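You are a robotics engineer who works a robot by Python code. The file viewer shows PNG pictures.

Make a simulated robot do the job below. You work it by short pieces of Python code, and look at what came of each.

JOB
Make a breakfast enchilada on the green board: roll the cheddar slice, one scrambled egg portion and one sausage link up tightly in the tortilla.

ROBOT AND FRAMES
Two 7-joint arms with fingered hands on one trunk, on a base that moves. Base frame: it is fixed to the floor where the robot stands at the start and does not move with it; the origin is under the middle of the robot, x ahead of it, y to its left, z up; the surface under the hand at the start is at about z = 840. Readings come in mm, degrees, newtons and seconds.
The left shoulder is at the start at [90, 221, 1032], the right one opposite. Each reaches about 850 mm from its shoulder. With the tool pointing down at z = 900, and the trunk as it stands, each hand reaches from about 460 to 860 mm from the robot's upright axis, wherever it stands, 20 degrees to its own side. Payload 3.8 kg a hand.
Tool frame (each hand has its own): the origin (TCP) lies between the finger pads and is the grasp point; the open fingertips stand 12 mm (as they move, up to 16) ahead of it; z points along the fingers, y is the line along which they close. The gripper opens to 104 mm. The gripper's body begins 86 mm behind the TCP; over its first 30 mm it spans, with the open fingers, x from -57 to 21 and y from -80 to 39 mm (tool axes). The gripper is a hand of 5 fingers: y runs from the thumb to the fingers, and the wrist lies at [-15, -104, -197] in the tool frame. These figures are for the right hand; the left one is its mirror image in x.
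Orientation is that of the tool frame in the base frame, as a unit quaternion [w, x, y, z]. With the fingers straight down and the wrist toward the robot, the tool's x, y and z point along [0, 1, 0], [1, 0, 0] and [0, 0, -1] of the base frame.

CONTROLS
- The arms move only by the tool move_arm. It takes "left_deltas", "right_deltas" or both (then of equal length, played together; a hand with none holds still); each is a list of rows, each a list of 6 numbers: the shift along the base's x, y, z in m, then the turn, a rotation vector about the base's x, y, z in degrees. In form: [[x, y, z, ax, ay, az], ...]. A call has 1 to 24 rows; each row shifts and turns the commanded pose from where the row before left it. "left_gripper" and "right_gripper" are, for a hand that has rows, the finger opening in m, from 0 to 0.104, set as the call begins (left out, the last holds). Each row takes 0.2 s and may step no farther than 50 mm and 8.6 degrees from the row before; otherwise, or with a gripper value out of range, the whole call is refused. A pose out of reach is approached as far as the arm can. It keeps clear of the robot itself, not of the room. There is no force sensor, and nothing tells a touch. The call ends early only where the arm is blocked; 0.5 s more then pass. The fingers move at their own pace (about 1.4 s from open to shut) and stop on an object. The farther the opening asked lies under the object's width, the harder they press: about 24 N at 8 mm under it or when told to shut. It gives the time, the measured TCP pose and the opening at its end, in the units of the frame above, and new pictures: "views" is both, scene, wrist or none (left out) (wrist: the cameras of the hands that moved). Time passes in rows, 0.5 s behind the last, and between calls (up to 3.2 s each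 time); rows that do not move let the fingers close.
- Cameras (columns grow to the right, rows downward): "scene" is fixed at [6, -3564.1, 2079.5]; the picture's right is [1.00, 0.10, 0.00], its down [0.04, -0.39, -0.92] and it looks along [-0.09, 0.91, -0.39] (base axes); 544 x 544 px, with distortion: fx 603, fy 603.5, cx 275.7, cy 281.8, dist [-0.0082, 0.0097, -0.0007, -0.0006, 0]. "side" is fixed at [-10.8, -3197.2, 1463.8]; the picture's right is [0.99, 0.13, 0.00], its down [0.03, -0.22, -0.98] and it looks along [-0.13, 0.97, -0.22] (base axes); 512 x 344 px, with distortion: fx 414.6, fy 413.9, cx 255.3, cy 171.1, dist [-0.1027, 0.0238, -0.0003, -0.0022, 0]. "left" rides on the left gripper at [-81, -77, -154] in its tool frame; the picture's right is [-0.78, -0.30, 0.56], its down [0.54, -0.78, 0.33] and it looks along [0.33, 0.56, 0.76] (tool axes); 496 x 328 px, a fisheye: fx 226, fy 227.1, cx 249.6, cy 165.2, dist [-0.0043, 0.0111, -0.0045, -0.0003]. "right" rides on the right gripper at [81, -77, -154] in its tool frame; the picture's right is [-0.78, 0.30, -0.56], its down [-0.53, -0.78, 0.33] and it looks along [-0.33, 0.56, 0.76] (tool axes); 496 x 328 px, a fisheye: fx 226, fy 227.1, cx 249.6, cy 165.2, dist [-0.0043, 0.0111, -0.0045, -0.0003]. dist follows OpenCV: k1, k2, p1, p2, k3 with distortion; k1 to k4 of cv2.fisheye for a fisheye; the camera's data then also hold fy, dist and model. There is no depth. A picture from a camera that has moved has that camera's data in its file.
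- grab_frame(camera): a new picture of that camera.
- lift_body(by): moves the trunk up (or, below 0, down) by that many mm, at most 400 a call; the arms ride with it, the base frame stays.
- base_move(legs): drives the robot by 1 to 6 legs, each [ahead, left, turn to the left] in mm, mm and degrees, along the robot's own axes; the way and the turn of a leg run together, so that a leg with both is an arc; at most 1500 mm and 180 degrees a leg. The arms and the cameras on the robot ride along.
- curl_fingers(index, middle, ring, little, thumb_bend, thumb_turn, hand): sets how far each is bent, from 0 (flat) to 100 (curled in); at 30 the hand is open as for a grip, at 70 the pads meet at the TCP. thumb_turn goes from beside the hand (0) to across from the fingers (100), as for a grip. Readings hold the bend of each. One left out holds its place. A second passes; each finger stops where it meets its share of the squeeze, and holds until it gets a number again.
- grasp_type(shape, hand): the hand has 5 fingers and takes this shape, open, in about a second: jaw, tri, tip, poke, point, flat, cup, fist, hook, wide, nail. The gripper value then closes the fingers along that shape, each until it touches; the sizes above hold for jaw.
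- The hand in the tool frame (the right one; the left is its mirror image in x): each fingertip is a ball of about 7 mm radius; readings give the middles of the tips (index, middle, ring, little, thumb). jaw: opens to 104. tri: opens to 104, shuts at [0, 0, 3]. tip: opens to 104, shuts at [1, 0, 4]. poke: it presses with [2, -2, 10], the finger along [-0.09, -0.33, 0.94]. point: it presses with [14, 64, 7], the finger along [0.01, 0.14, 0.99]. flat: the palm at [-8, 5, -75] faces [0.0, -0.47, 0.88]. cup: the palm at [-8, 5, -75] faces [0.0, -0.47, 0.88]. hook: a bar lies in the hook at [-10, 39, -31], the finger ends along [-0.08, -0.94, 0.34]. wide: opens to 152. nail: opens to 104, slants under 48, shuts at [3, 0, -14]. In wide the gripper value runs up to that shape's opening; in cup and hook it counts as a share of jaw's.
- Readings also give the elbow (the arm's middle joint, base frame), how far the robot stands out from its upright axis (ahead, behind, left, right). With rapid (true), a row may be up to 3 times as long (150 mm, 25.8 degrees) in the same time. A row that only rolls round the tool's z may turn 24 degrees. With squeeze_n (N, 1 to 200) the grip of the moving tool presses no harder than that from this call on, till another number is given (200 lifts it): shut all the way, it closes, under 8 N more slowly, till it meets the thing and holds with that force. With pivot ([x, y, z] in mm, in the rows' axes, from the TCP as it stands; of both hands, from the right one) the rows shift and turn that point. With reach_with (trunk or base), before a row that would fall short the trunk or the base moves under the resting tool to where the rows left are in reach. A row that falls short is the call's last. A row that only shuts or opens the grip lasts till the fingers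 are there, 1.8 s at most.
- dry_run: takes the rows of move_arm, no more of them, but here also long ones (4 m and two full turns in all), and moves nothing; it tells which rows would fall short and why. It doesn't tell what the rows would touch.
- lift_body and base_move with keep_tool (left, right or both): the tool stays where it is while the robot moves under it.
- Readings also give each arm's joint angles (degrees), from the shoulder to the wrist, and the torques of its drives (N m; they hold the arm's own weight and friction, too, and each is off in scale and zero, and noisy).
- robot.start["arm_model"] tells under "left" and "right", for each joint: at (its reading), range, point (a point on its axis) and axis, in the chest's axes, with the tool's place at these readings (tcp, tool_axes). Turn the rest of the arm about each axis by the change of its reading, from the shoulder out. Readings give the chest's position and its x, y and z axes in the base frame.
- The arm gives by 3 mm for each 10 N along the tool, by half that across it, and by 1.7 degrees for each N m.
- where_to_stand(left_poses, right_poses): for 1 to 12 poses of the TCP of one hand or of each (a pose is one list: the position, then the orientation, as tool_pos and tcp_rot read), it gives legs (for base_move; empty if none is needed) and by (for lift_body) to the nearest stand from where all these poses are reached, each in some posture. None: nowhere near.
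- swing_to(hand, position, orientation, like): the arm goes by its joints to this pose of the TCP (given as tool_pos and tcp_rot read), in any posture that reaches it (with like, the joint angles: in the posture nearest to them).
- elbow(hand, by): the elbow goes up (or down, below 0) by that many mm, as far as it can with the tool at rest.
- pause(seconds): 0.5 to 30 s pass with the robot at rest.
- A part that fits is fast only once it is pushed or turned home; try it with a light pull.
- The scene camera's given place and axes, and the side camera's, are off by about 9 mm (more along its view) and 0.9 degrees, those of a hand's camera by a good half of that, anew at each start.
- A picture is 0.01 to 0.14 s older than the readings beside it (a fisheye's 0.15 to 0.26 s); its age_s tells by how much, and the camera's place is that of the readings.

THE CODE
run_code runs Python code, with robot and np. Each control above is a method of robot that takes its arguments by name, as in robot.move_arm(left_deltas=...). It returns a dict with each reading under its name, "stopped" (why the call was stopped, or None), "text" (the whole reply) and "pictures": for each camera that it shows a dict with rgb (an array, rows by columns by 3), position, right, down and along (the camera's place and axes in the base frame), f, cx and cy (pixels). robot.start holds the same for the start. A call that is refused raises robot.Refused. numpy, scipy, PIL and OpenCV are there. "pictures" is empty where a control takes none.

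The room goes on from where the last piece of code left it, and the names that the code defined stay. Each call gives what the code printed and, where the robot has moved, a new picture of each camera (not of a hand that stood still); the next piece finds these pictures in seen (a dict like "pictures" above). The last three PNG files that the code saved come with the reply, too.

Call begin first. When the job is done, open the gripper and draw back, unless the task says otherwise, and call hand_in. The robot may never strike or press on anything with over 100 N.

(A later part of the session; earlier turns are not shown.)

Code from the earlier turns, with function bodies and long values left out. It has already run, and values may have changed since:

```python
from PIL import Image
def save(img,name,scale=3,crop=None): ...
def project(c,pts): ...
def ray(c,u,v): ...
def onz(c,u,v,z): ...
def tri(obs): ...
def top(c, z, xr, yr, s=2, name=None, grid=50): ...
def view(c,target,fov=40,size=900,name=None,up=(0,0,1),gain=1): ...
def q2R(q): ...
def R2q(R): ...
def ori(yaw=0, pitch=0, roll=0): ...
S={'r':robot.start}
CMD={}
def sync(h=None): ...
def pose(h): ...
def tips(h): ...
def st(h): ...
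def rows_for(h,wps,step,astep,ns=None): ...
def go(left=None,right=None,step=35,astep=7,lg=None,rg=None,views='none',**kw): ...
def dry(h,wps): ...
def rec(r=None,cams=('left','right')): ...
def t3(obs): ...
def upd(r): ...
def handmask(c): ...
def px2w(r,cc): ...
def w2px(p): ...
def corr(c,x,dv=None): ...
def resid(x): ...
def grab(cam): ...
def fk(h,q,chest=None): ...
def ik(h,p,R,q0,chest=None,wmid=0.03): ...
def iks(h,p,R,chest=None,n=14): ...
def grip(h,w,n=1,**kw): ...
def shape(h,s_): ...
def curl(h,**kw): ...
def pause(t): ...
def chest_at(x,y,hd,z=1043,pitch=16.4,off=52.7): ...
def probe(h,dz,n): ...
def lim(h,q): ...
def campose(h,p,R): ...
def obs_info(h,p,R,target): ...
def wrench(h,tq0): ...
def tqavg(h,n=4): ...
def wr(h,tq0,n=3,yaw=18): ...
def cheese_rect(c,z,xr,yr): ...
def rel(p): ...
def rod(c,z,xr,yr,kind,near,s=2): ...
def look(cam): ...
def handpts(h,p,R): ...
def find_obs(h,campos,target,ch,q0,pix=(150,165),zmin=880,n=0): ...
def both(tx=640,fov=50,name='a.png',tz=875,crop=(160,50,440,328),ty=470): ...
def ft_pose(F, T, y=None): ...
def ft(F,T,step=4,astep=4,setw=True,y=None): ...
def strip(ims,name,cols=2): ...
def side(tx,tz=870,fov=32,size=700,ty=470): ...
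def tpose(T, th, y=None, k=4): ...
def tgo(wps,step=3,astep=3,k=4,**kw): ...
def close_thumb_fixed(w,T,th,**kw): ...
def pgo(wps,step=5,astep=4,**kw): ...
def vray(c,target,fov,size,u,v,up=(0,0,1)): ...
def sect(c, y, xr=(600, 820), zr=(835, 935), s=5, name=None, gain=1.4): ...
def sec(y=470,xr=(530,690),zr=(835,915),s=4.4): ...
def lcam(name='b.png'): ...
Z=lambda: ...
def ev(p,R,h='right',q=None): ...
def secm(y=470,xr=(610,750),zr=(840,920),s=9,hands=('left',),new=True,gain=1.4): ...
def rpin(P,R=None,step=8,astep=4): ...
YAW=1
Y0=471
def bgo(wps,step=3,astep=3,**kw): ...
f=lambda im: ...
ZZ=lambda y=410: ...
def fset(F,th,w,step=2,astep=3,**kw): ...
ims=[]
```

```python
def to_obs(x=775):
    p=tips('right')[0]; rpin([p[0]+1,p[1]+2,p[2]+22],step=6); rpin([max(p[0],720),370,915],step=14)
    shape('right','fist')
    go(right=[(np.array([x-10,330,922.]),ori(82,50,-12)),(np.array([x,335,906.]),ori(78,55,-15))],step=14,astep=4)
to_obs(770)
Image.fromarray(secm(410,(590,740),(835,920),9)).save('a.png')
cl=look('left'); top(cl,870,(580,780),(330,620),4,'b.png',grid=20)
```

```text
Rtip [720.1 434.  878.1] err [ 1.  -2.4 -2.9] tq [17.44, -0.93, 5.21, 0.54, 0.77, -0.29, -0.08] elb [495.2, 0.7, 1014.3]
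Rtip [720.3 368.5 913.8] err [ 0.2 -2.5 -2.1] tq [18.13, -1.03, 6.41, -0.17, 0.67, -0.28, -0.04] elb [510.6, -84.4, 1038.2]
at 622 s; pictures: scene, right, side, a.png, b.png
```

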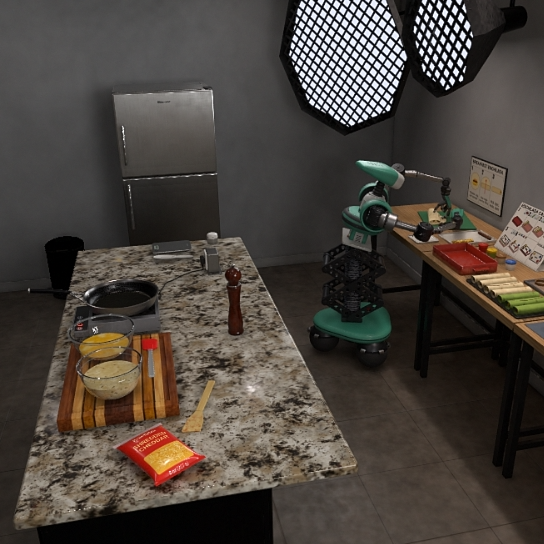

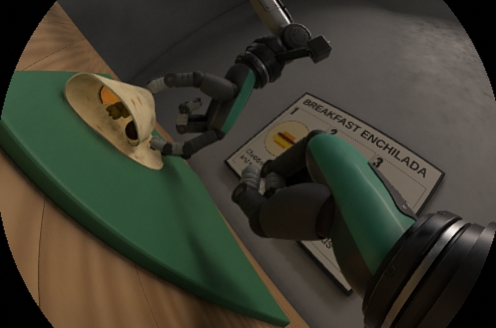

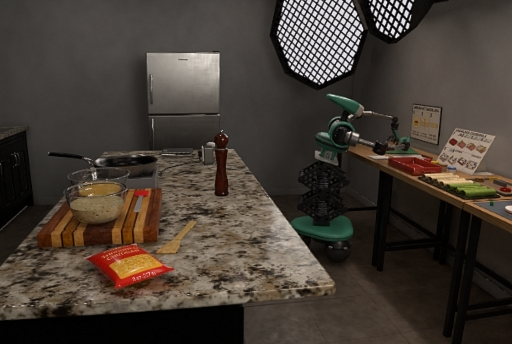

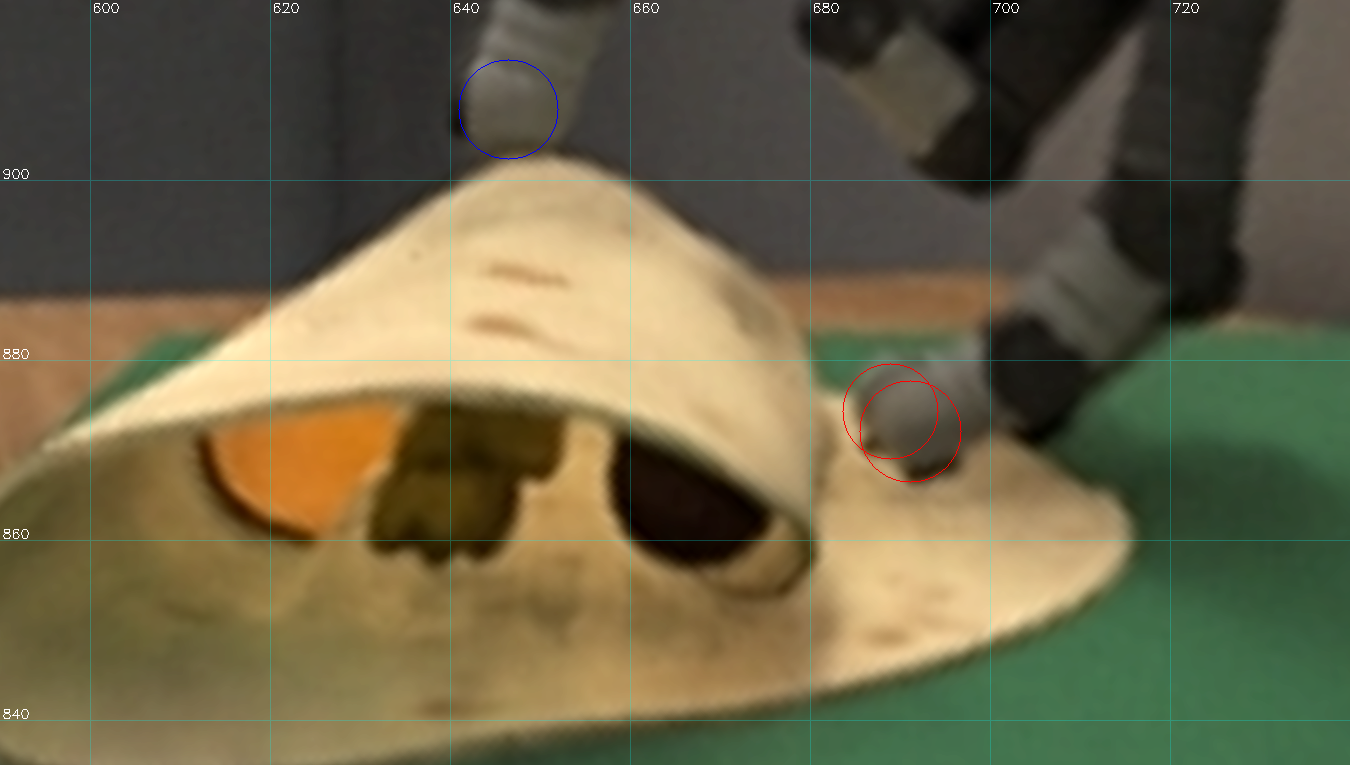

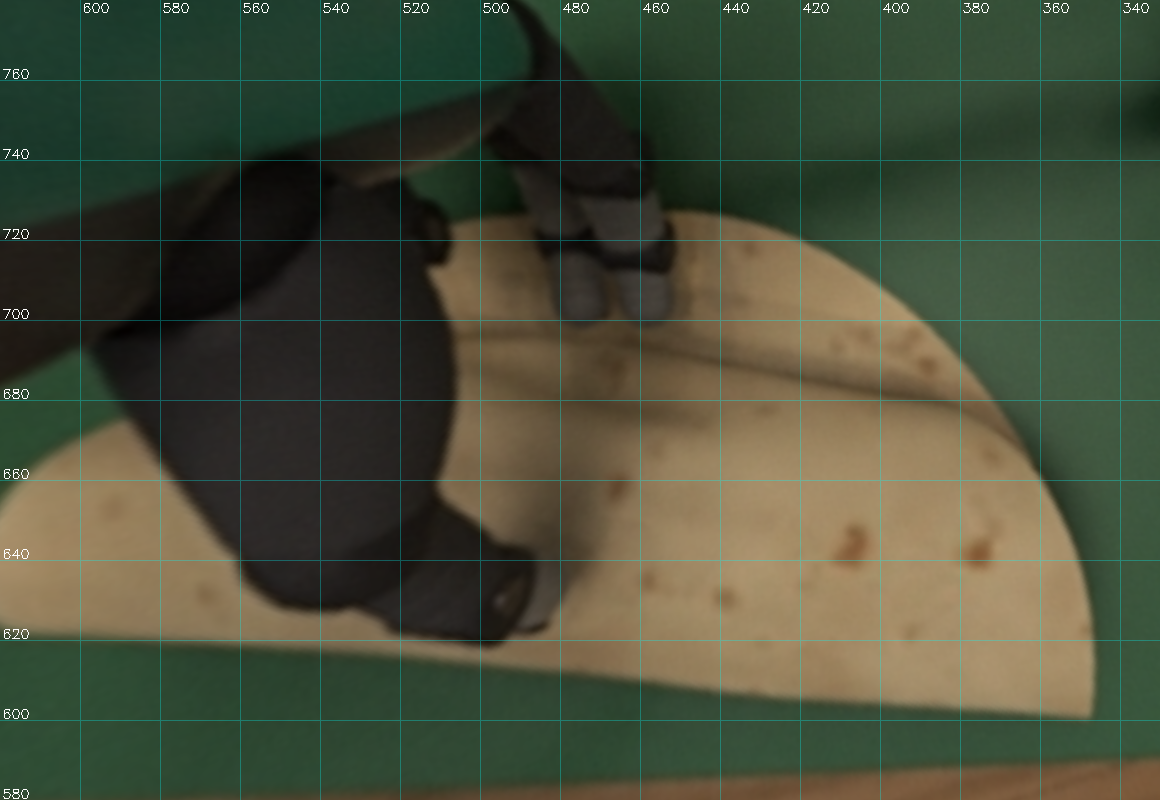

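```python
YAW=-2
ims=[]; ZZ=lambda y=410: ims.append(secm(y,(585,725),(840,915),5))
fset((698,861.5),-37,57,step=1.5); ZZ()
fset((693,861.5),-37,57,step=1.5); ZZ()
fset((688,861.5),-37,57,step=1.5); ZZ()
strip(ims,'a.png'); cl=look('left'); top(cl,870,(580,780),(330,620),4,'b.png',grid=20)
```

```text
w 55.2 I [696.2 862.6] M [699.1 861.6] T [642.2 906.2] err [ 0.1 -1.5  1. ] tq [-0.24, 0.13, -0.14] | R [749.3 285.5 930.4] 0.64
w 55.6 I [692.  861.1] M [694.9 860.1] T [638.  904.7] err [ 0.9 -1.3 -0.5] tq [-0.26, 0.12, -0.09] | R [749.3 285.5 930.4] 0.62
w 55.5 I [686.7 859.6] M [689.5 858.7] T [632.5 903.2] err [ 0.5 -1.1 -2. ] tq [-0.19, 0.16, -0.16] | R [749.3 285.6 930.4] 0.62
at 628 s; pictures: scene, left, side, a.png, b.png
```

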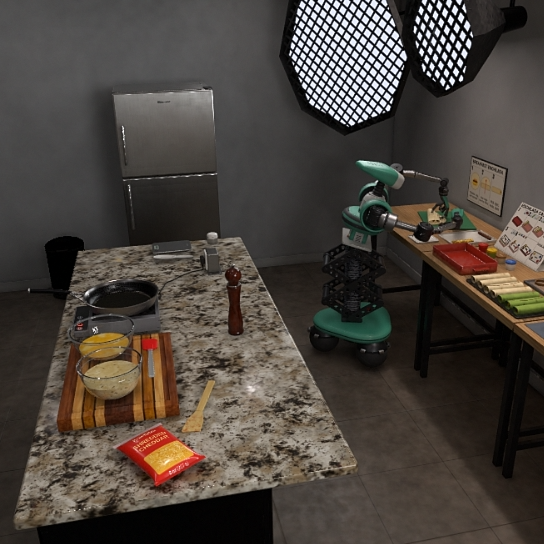

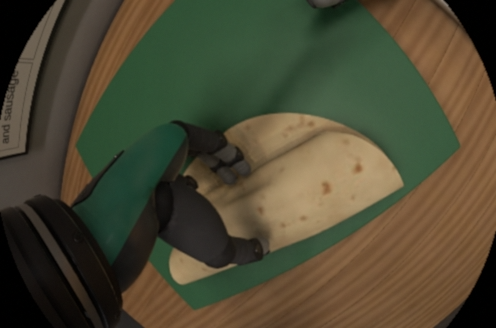

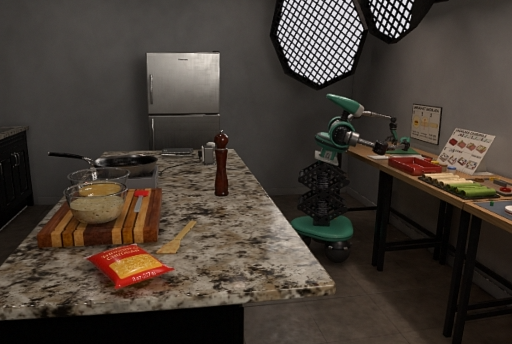

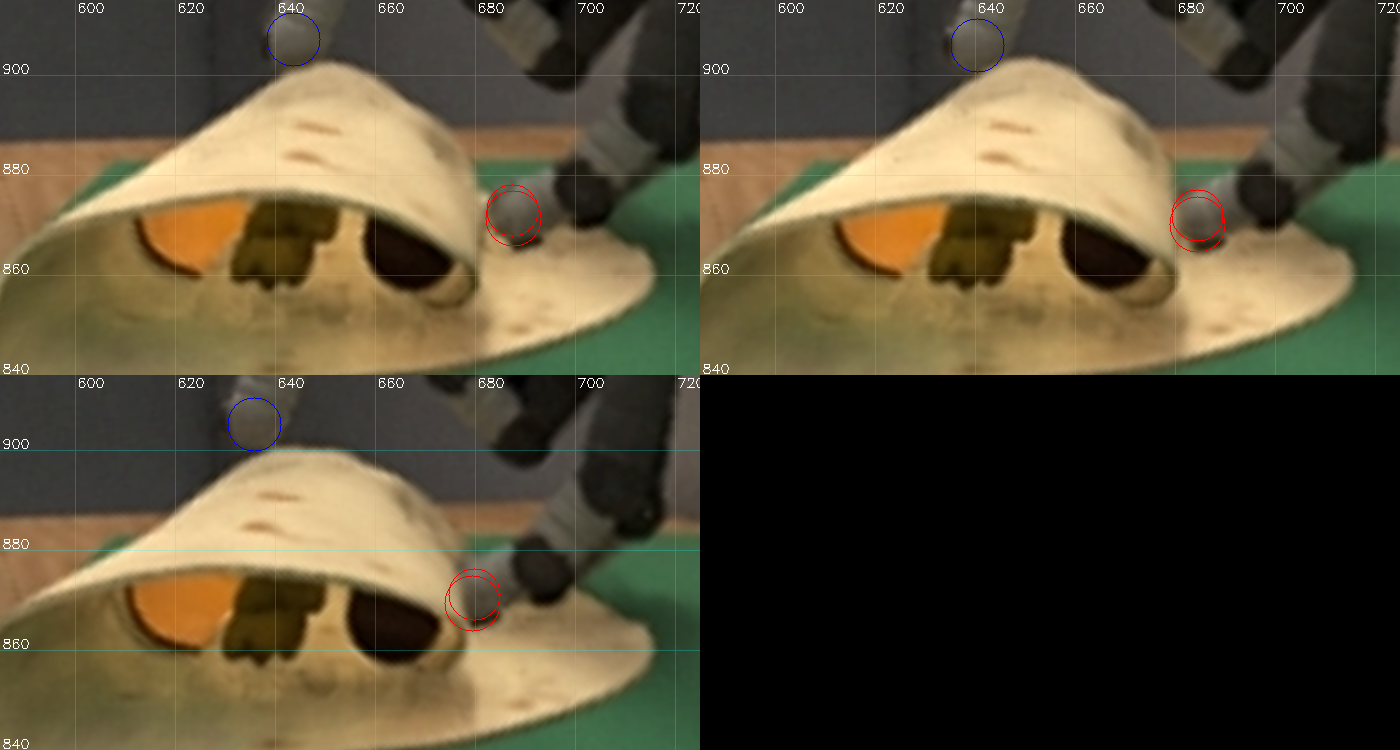

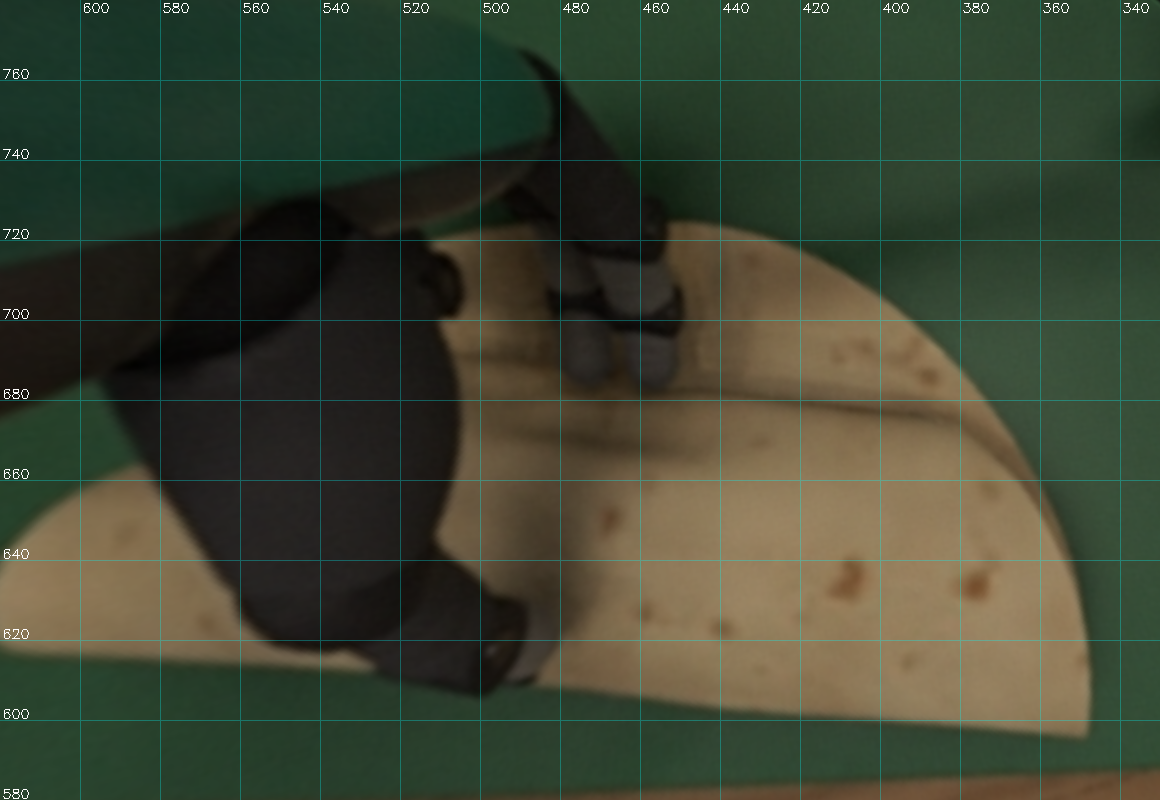

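```python
ims=[]
ft((688,862),(620,895),step=3); ft((688,862),(614,886),step=3); ZZ()
ft((688,862),(616,877),step=2); ZZ()
ft((688.5,862),(621,872),step=2); ZZ()
grip('left',36,squeeze_n=3.5); pause(0.6); st('left'); print(tips('left')[[0,1,4]]); ZZ()
strip(ims,'a.png'); save(grab('left'),'b.png',3.5,(130,50,440,328))
```

```text
th -24.7 w 61.0/61.0 I [686.8 863.1] M [688.7 863.4] T [619.1 895. ] dz 0.6 tq [-0.16, 0.27, -0.16]
th -16.9 w 63.2/63.2 I [686.6 862.4] M [688.6 861.2] T [614. 886.] dz -0.2 tq [-0.42, 0.35, -0.12]
th -10.6 w 58.9/56.9 I [684.6 862.5] M [685.8 862.3] T [615.8 877.2] dz 0.0 tq [-0.28, 0.4, -0.13]
th -7.2 w 53.6/50.9 I [687.1 863. ] M [687.1 862.4] T [621.2 871.7] dz 0.7 tq [-0.44, 0.55, -0.07]
left pos [655.8 471.4 870.5] err [ 0.6 -0.8  0.3] rerr [-0.3  0.1  0.1] w 47.7 bend [51.0, 51.0, 99.0, 100.0, 52.0, 100.0]
[[686.1 461.5 862.8]
 [686.3 479.  863.3]
 [623.3 472.7 871.9]]
at 637 s; pictures: scene, left, side, a.png, b.png
```

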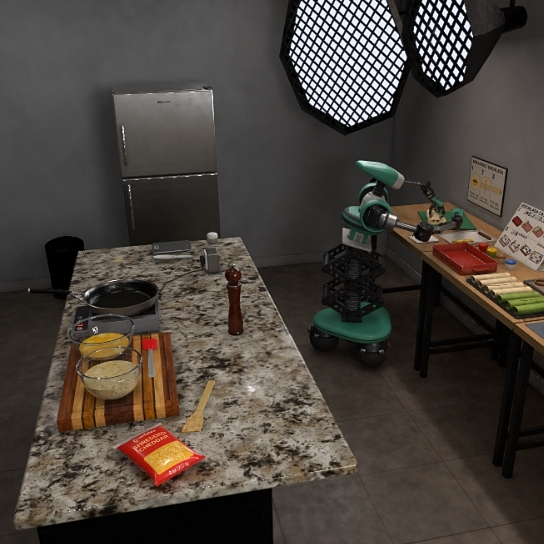

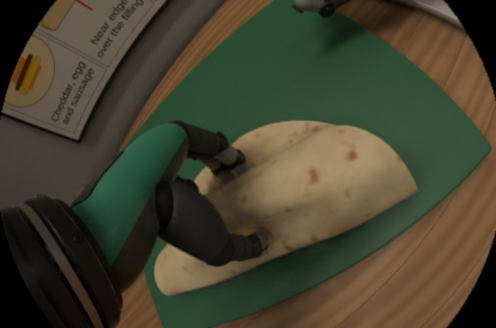

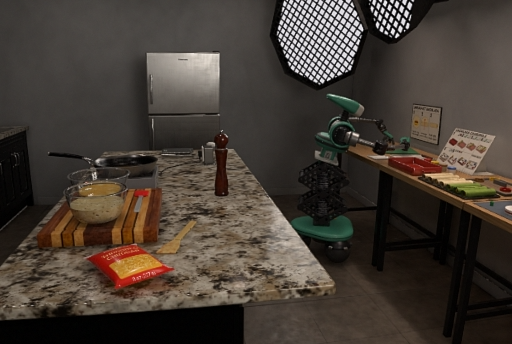

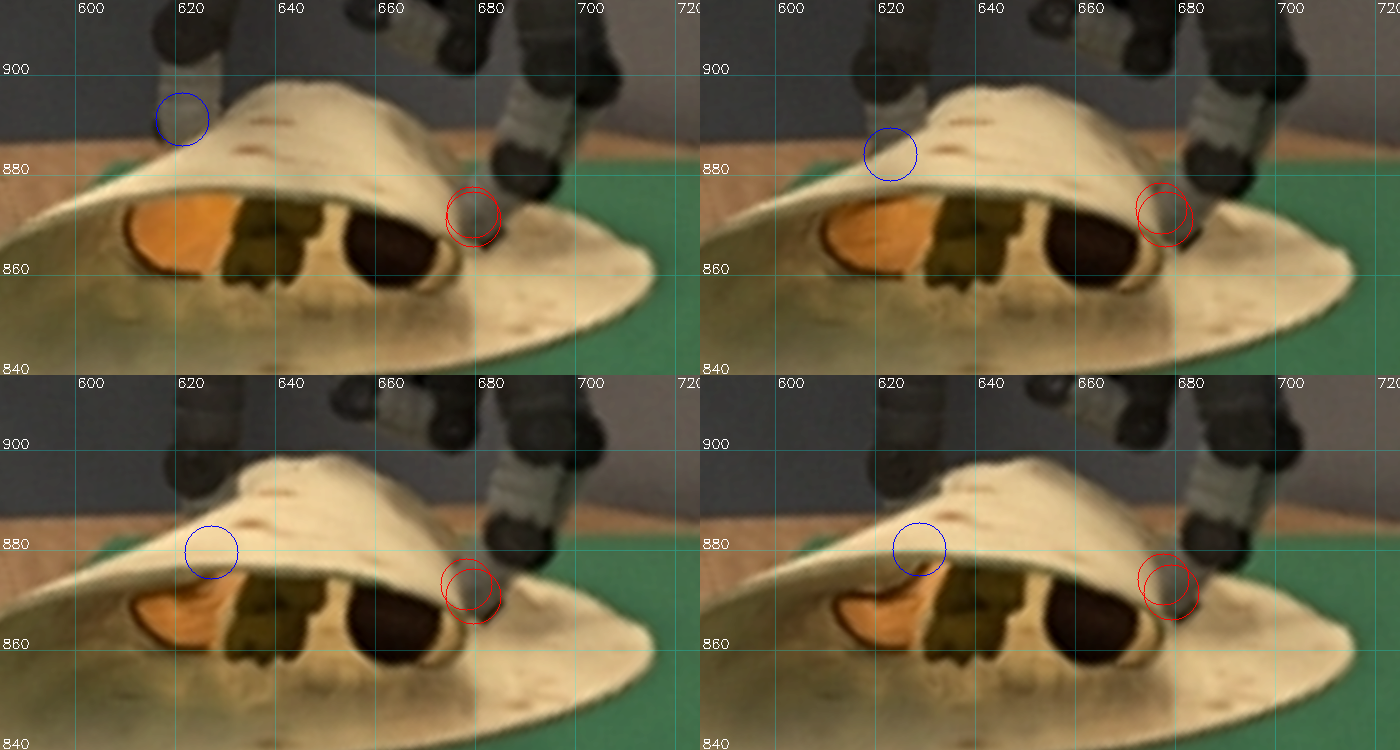

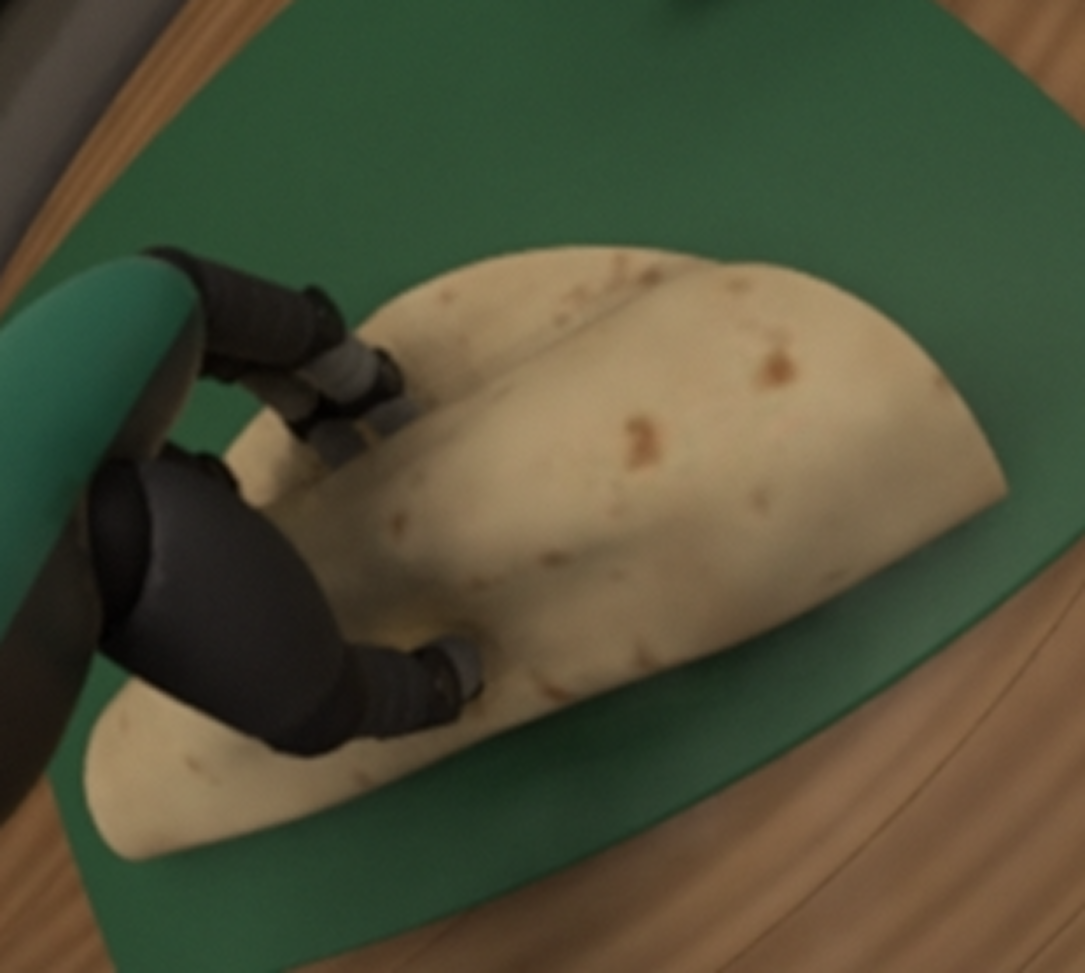

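```python
p,R=CMD['left']; BP=R.inv().apply(np.array([667.5,Y0,864.])-p); print(BP)
ims=[]; ZZ()
bgo([(667.5,868,-16)],step=1.5); ZZ()
strip(ims,'a.png')
```

```text
[-0.7 13.   4.6]
w 46.4 I [684.9 862.6] M [685.2 863.1] T [625.1 881. ] err [-0.1 -0.9 -1.3] tq [-0.47, 0.57, -0.07] q2 109.8
at 639 s; pictures: scene, left, side, a.png
```

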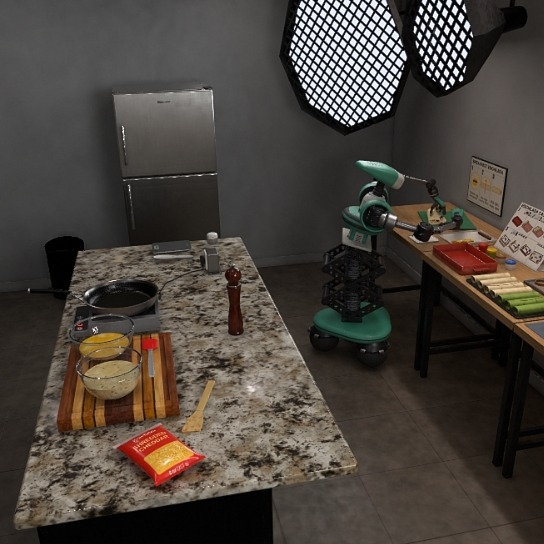

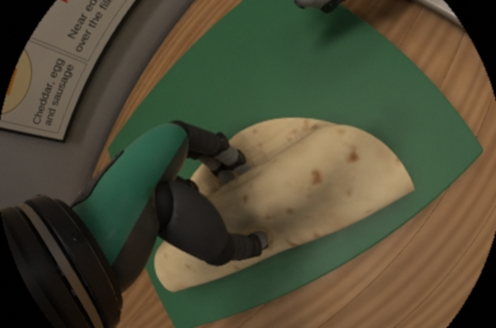

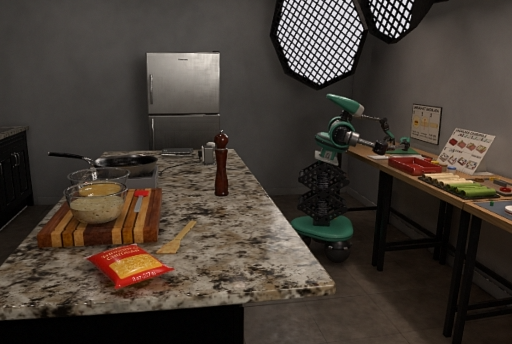

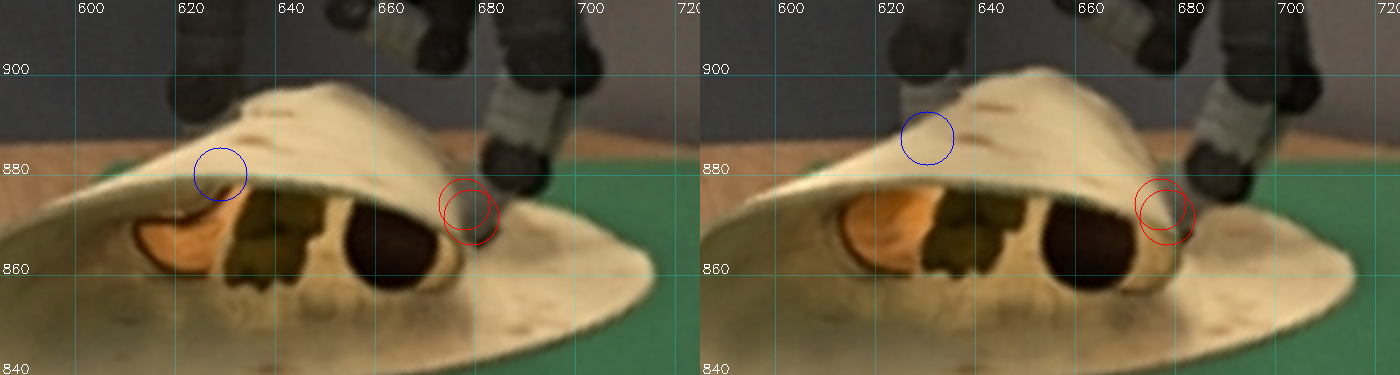

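```python
ims=ims[-1:]
bgo([(667.5,872.5,-22)],step=1.5); ZZ()
strip(ims,'a.png'); Image.fromarray(secm(410,(600,700),(845,905),13,new=False,gain=2.0)).save('b.png')
```

```text
w 46.4 I [682.3 865.5] M [684.8 866.2] T [626.2 889.8] err [-0.7 -0.7 -1.3] tq [-0.2, 0.36, -0.15] q2 115.4
at 641 s; pictures: scene, left, side, a.png, b.png
```

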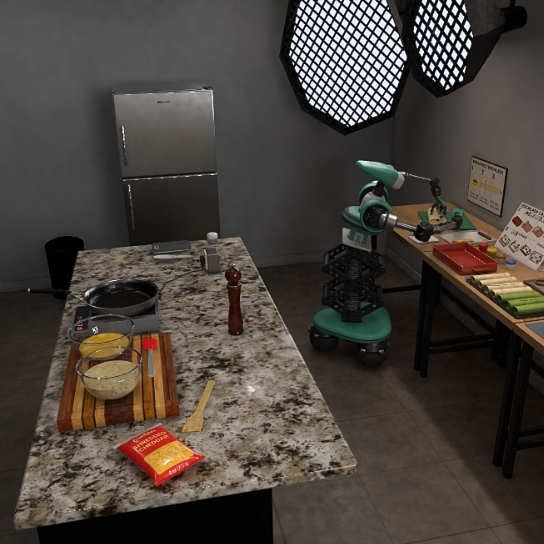

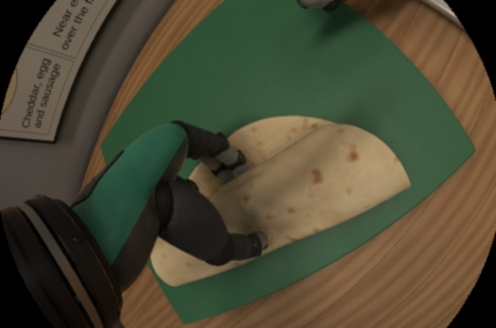

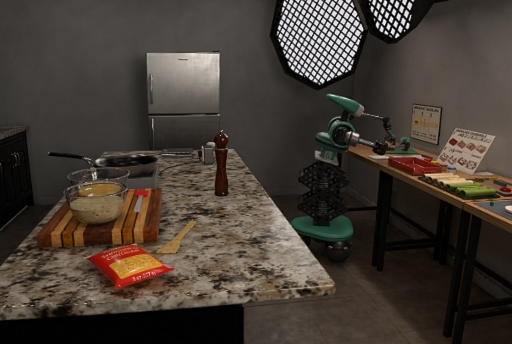

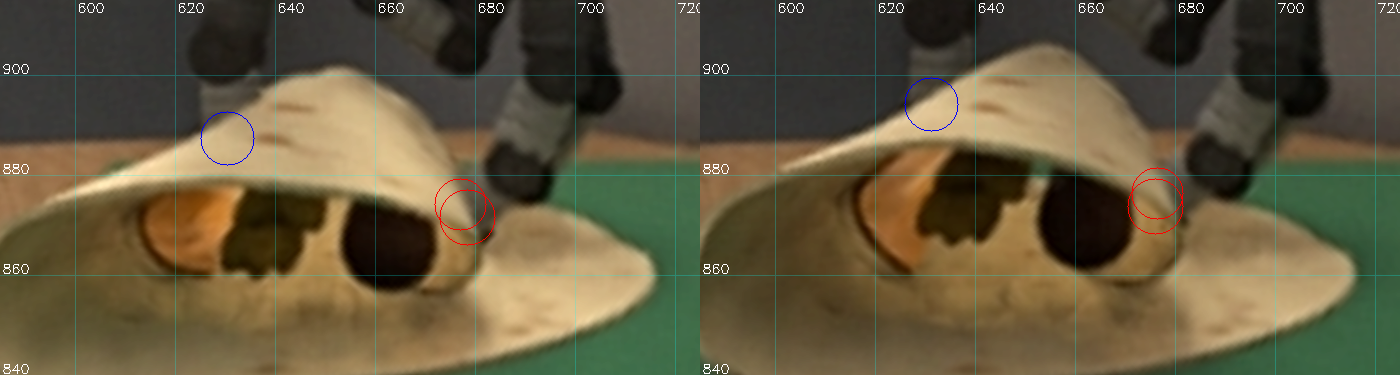

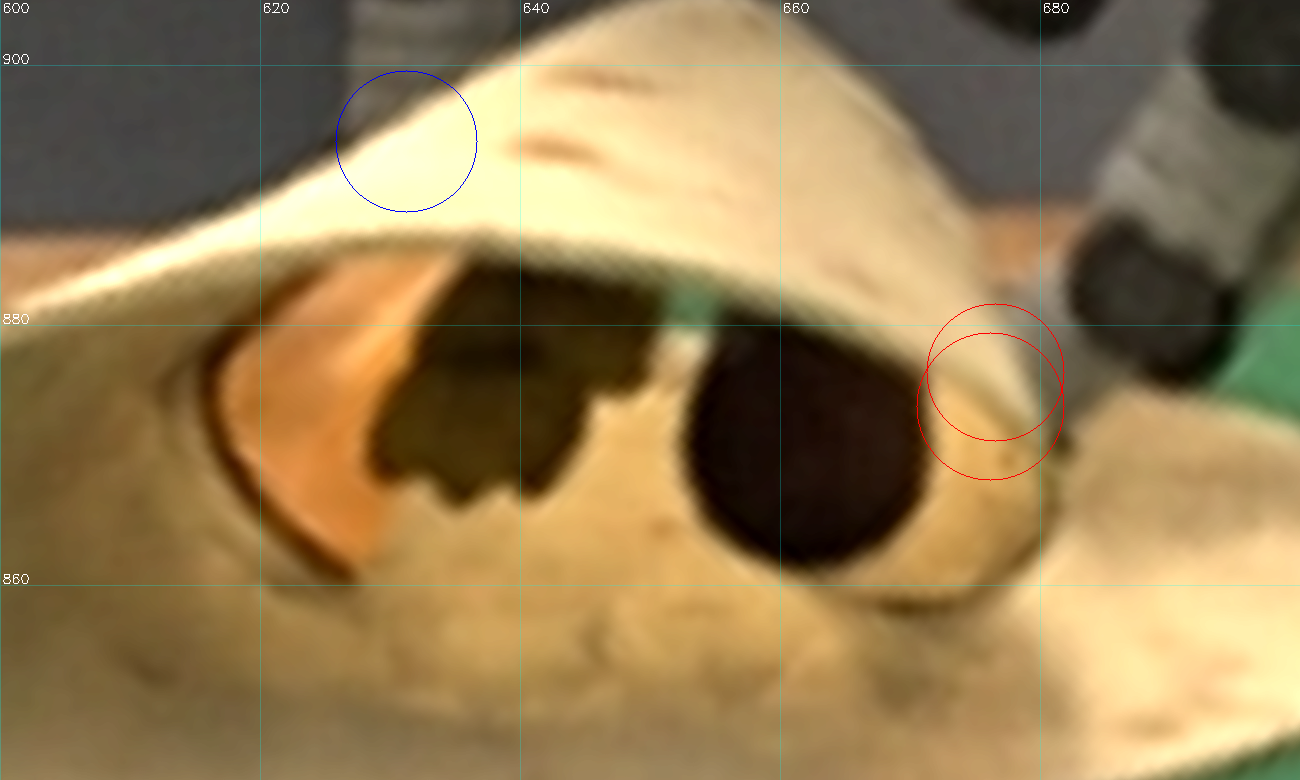

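```python
go(right=(np.array([765,335,920.]),ori(82,46,-10)),step=14,astep=4)
shape('right','poke')
RP=ori(89,41,-4)
rpin([722,390,900],step=14); rpin([713,436,882],step=10); rpin([712,440,866],step=4); rpin([712,440,862],step=2);  rpin([712,440,859.5],step=2); st('left')
ims=[]; ZZ=lambda y=410: ims.append(secm(y,(570,730),(825,925),4.3))
ZZ(); strip(ims,'a.png'); save(grab('left'),'b.png',2.6)
```

```text
Rtip [722.2 384.3 896.7] err [ 1.5 -3.2 -3. ] tq [18.18, -1.45, 6.83, 0.03, 0.7, -0.17, -0.02] elb [508.6, -71.5, 1017.1]
Rtip [712.3 432.6 878.6] err [-0.7 -3.4 -3.4] tq [17.88, -1.61, 5.73, 1.35, 0.71, -0.37, -0.03] elb [500.6, -17.8, 1006.1]
Rtip [712.6 437.5 863.1] err [ 0.6 -2.5 -2.9] tq [18.4, -1.75, 5.41, 1.31, 0.67, -0.21, 0.06] elb [496.6, -7.9, 996.8]
Rtip [714.4 437.8 859.6] err [ 1.6 -2.6 -2.1] tq [16.48, -2.24, 4.84, 1.77, 0.45, 0.04, 0.05] elb [497.3, -7.1, 995.3]
Rtip [712.8 439.4 858.6] err [ 0.7 -2.5 -0.6] tq [15.39, -2.42, 3.51, 1.46, 0.18, 0.05, 0.0] elb [497.3, -14.6, 992.7]
left pos [656.2 471.5 880.5] err [-1.  -0.6 -1.2] rerr [-0.3 -0.1  0.2] w 45.6 bend [51.0, 52.0, 99.0, 100.0, 52.0, 100.0]
at 651 s; pictures: scene, right, side, a.png, b.png
```

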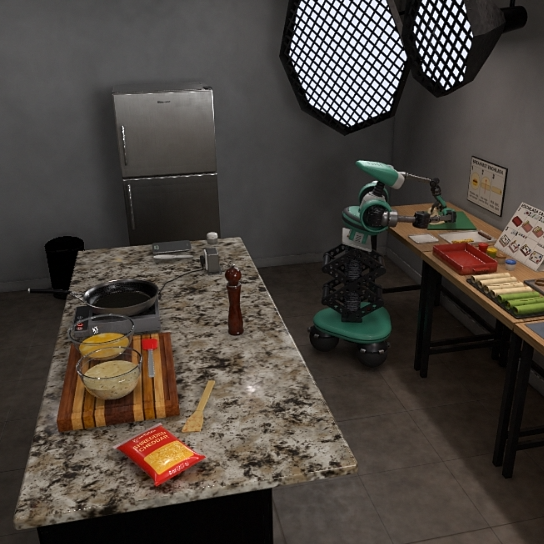

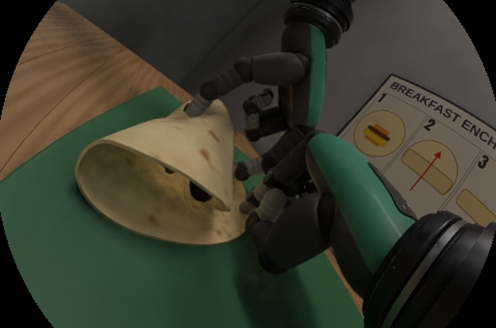

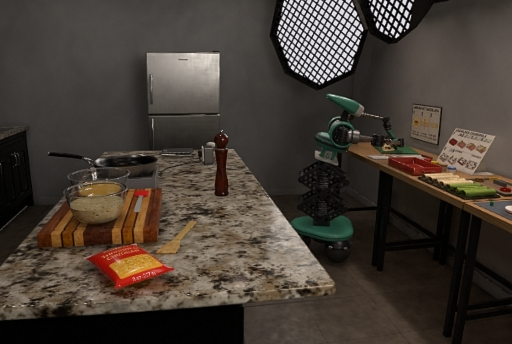

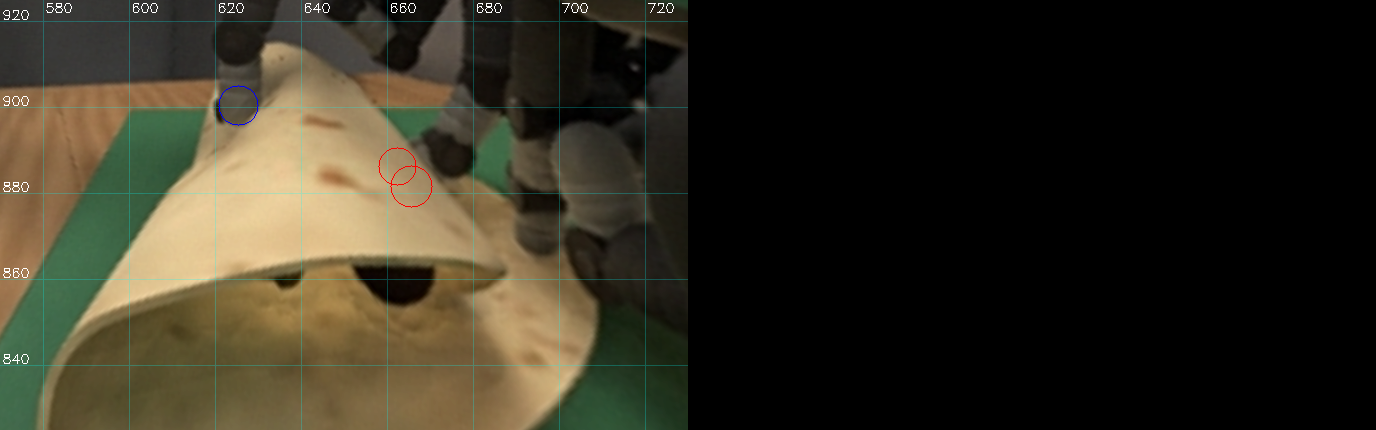

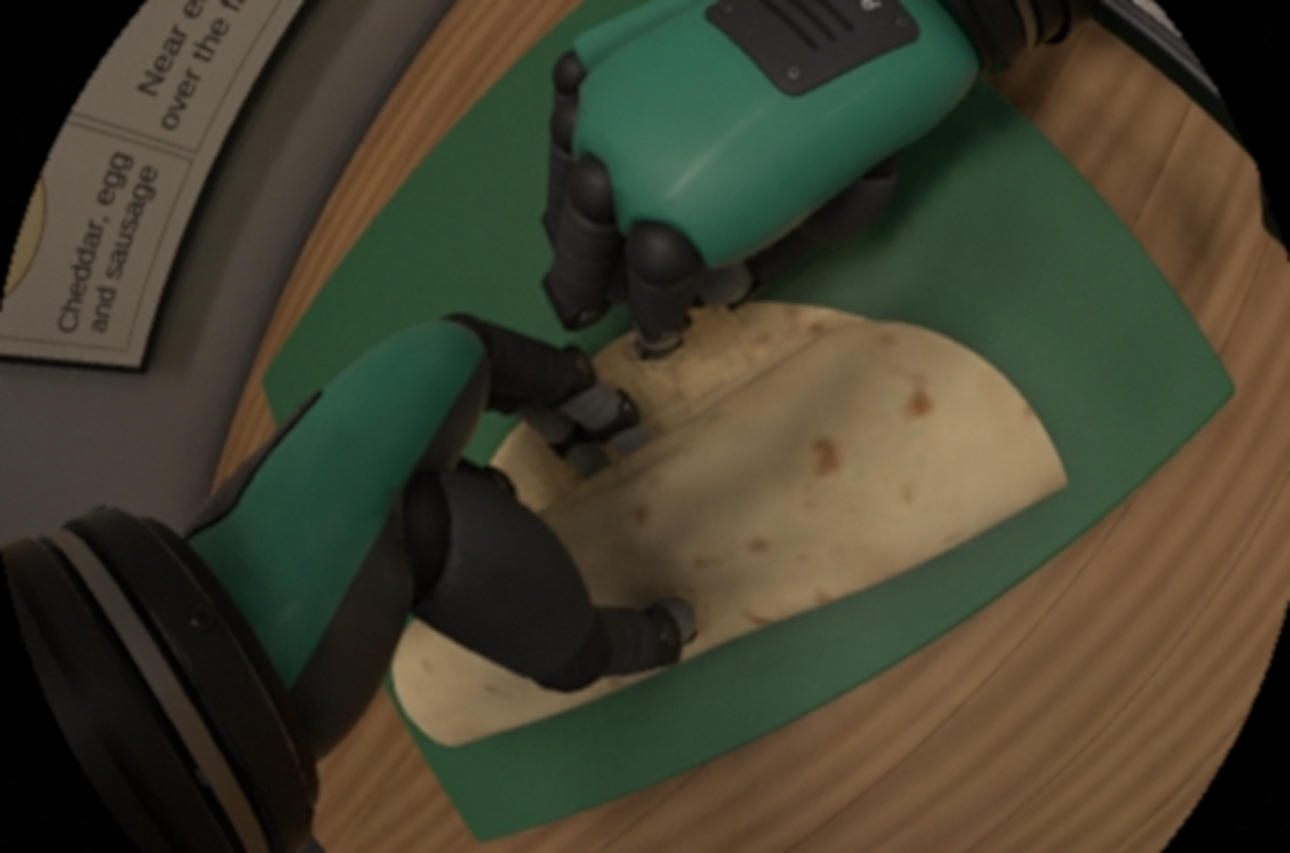

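```python
ims=[]
bgo([(657,872.5,-25)],step=2); ZZ()
bgo([(646,872.5,-27)],step=2); ZZ()
strip(ims,'a.png'); save(grab('left'),'b.png',2.6); print(tips('right')[0], S['r']['right_joint torques'])
```

```text
w 45.6 I [673.4 864.2] M [673.8 865.7] T [618.9 891.3] err [ 0.3  0.2 -0.8] tq [-0.16, 0.26, -0.13] q2 116.0
w 45.6 I [662.4 864.9] M [662.9 866.4] T [608.7 893.5] err [0.5 1.3 0.2] tq [-0.17, 0.37, -0.14] q2 115.4
[708.7 429.8 859.7] [14.06, -1.19, 2.47, 0.53, -0.42, -0.34, -0.16]
at 658 s; pictures: scene, left, side, a.png, b.png
```

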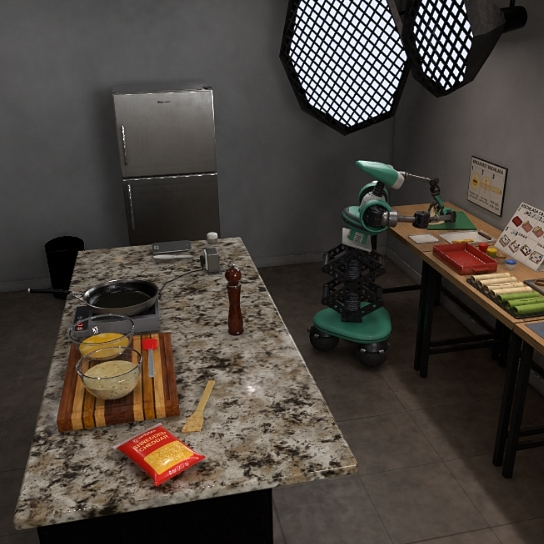

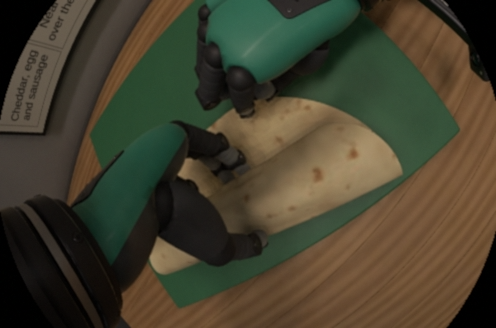

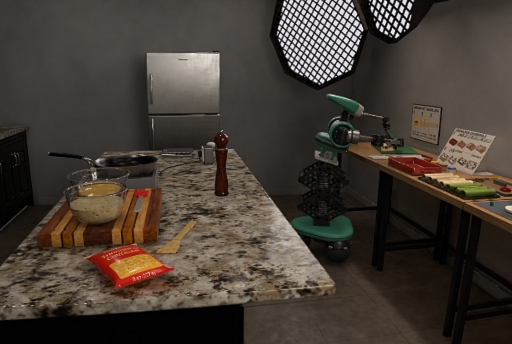

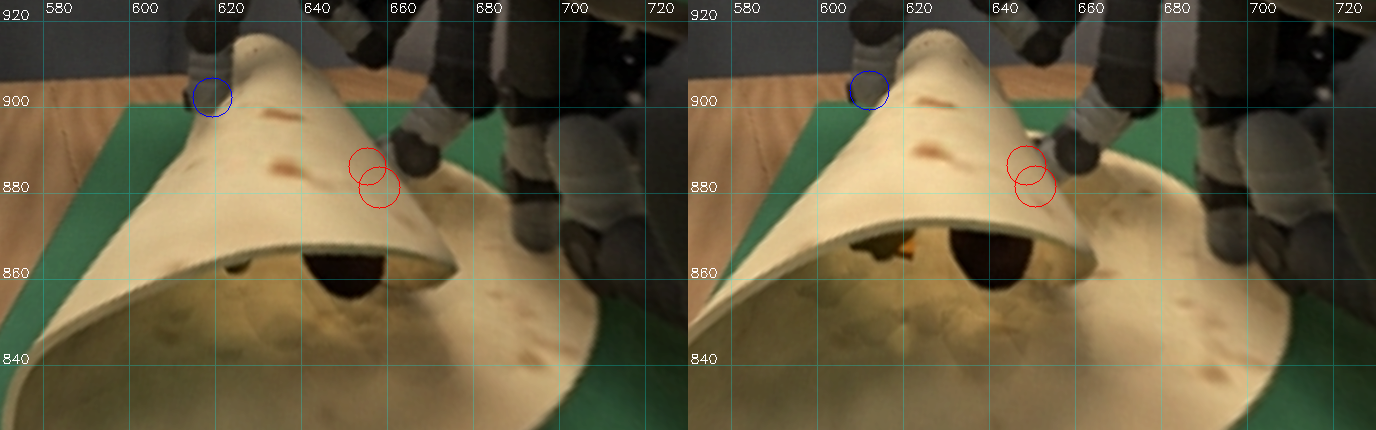

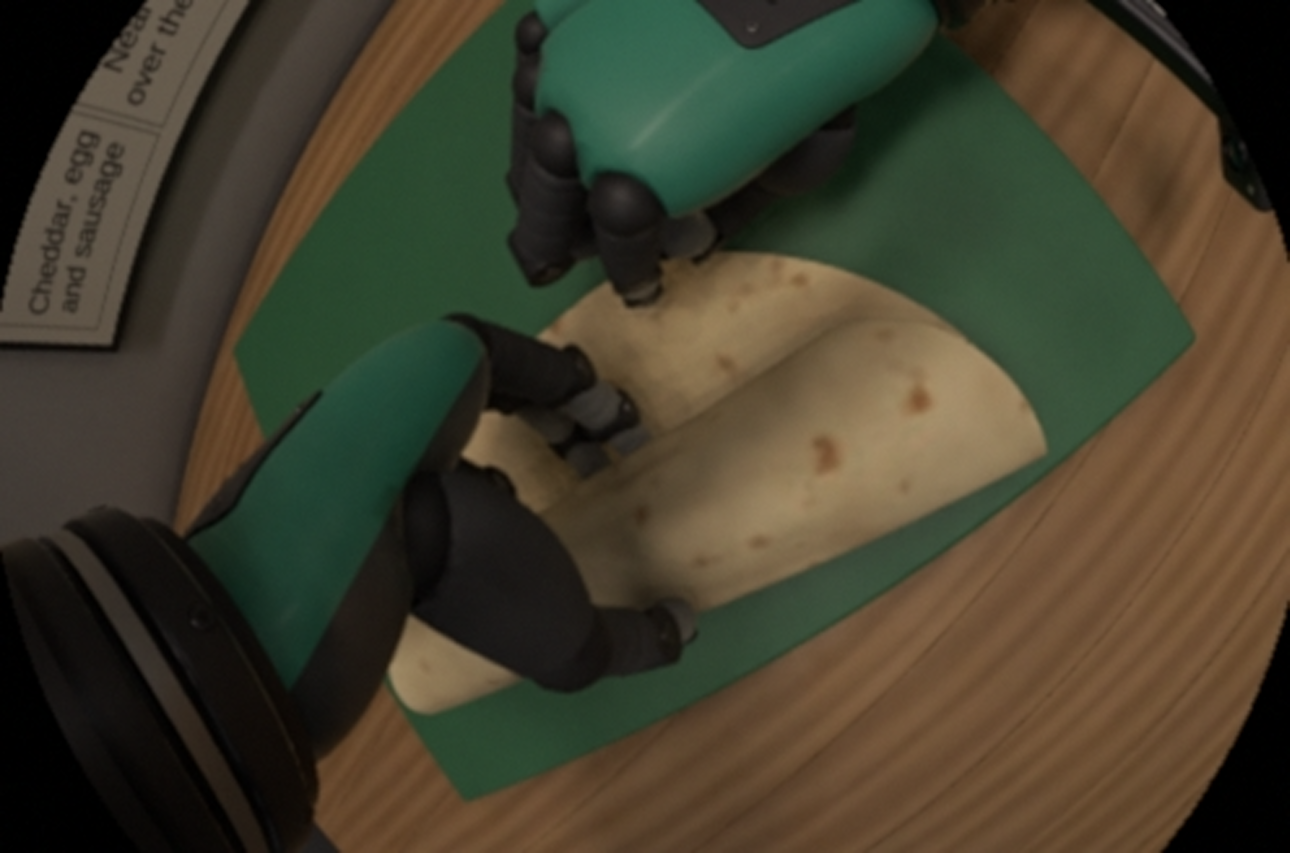

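```python
rpin([712,440,861],step=2)
ims=[]; ZZ=lambda y=410: ims.append(secm(y,(555,715),(825,925),4.3))
bgo([(638,872.5,-29)],step=2); ZZ()
bgo([(631,872.5,-30)],step=2); ZZ()
strip(ims,'a.png'); cl=look('left'); top(cl,865,(560,760),(330,620),4,'b.png',grid=20); print(tips('right')[0], S['r']['right_joint torques'])
```

```text
Rtip [713.1 436.2 859.4] err [ 0.7 -3.5 -0.5] tq [16.02, -2.83, 4.24, 1.29, 0.43, -0.22, -0.07] elb [495.5, -1.0, 996.6]
w 46.4 I [653.1 865.3] M [654.2 866.2] T [600.8 894.8] err [-0.2 -2.2  0.2] tq [-0.19, 0.24, -0.14] q2 115.6
w 46.0 I [646.1 865.7] M [646.3 864.9] T [595.  896.2] err [-0.2 -0.6  0.8] tq [-0.14, 0.11, -0.13] q2 115.0
[713.9 440.8 859.6] [16.7, -2.46, 4.3, 1.01, 0.52, -0.34, -0.2]
at 663 s; pictures: scene, right, left, side, a.png, b.png
```

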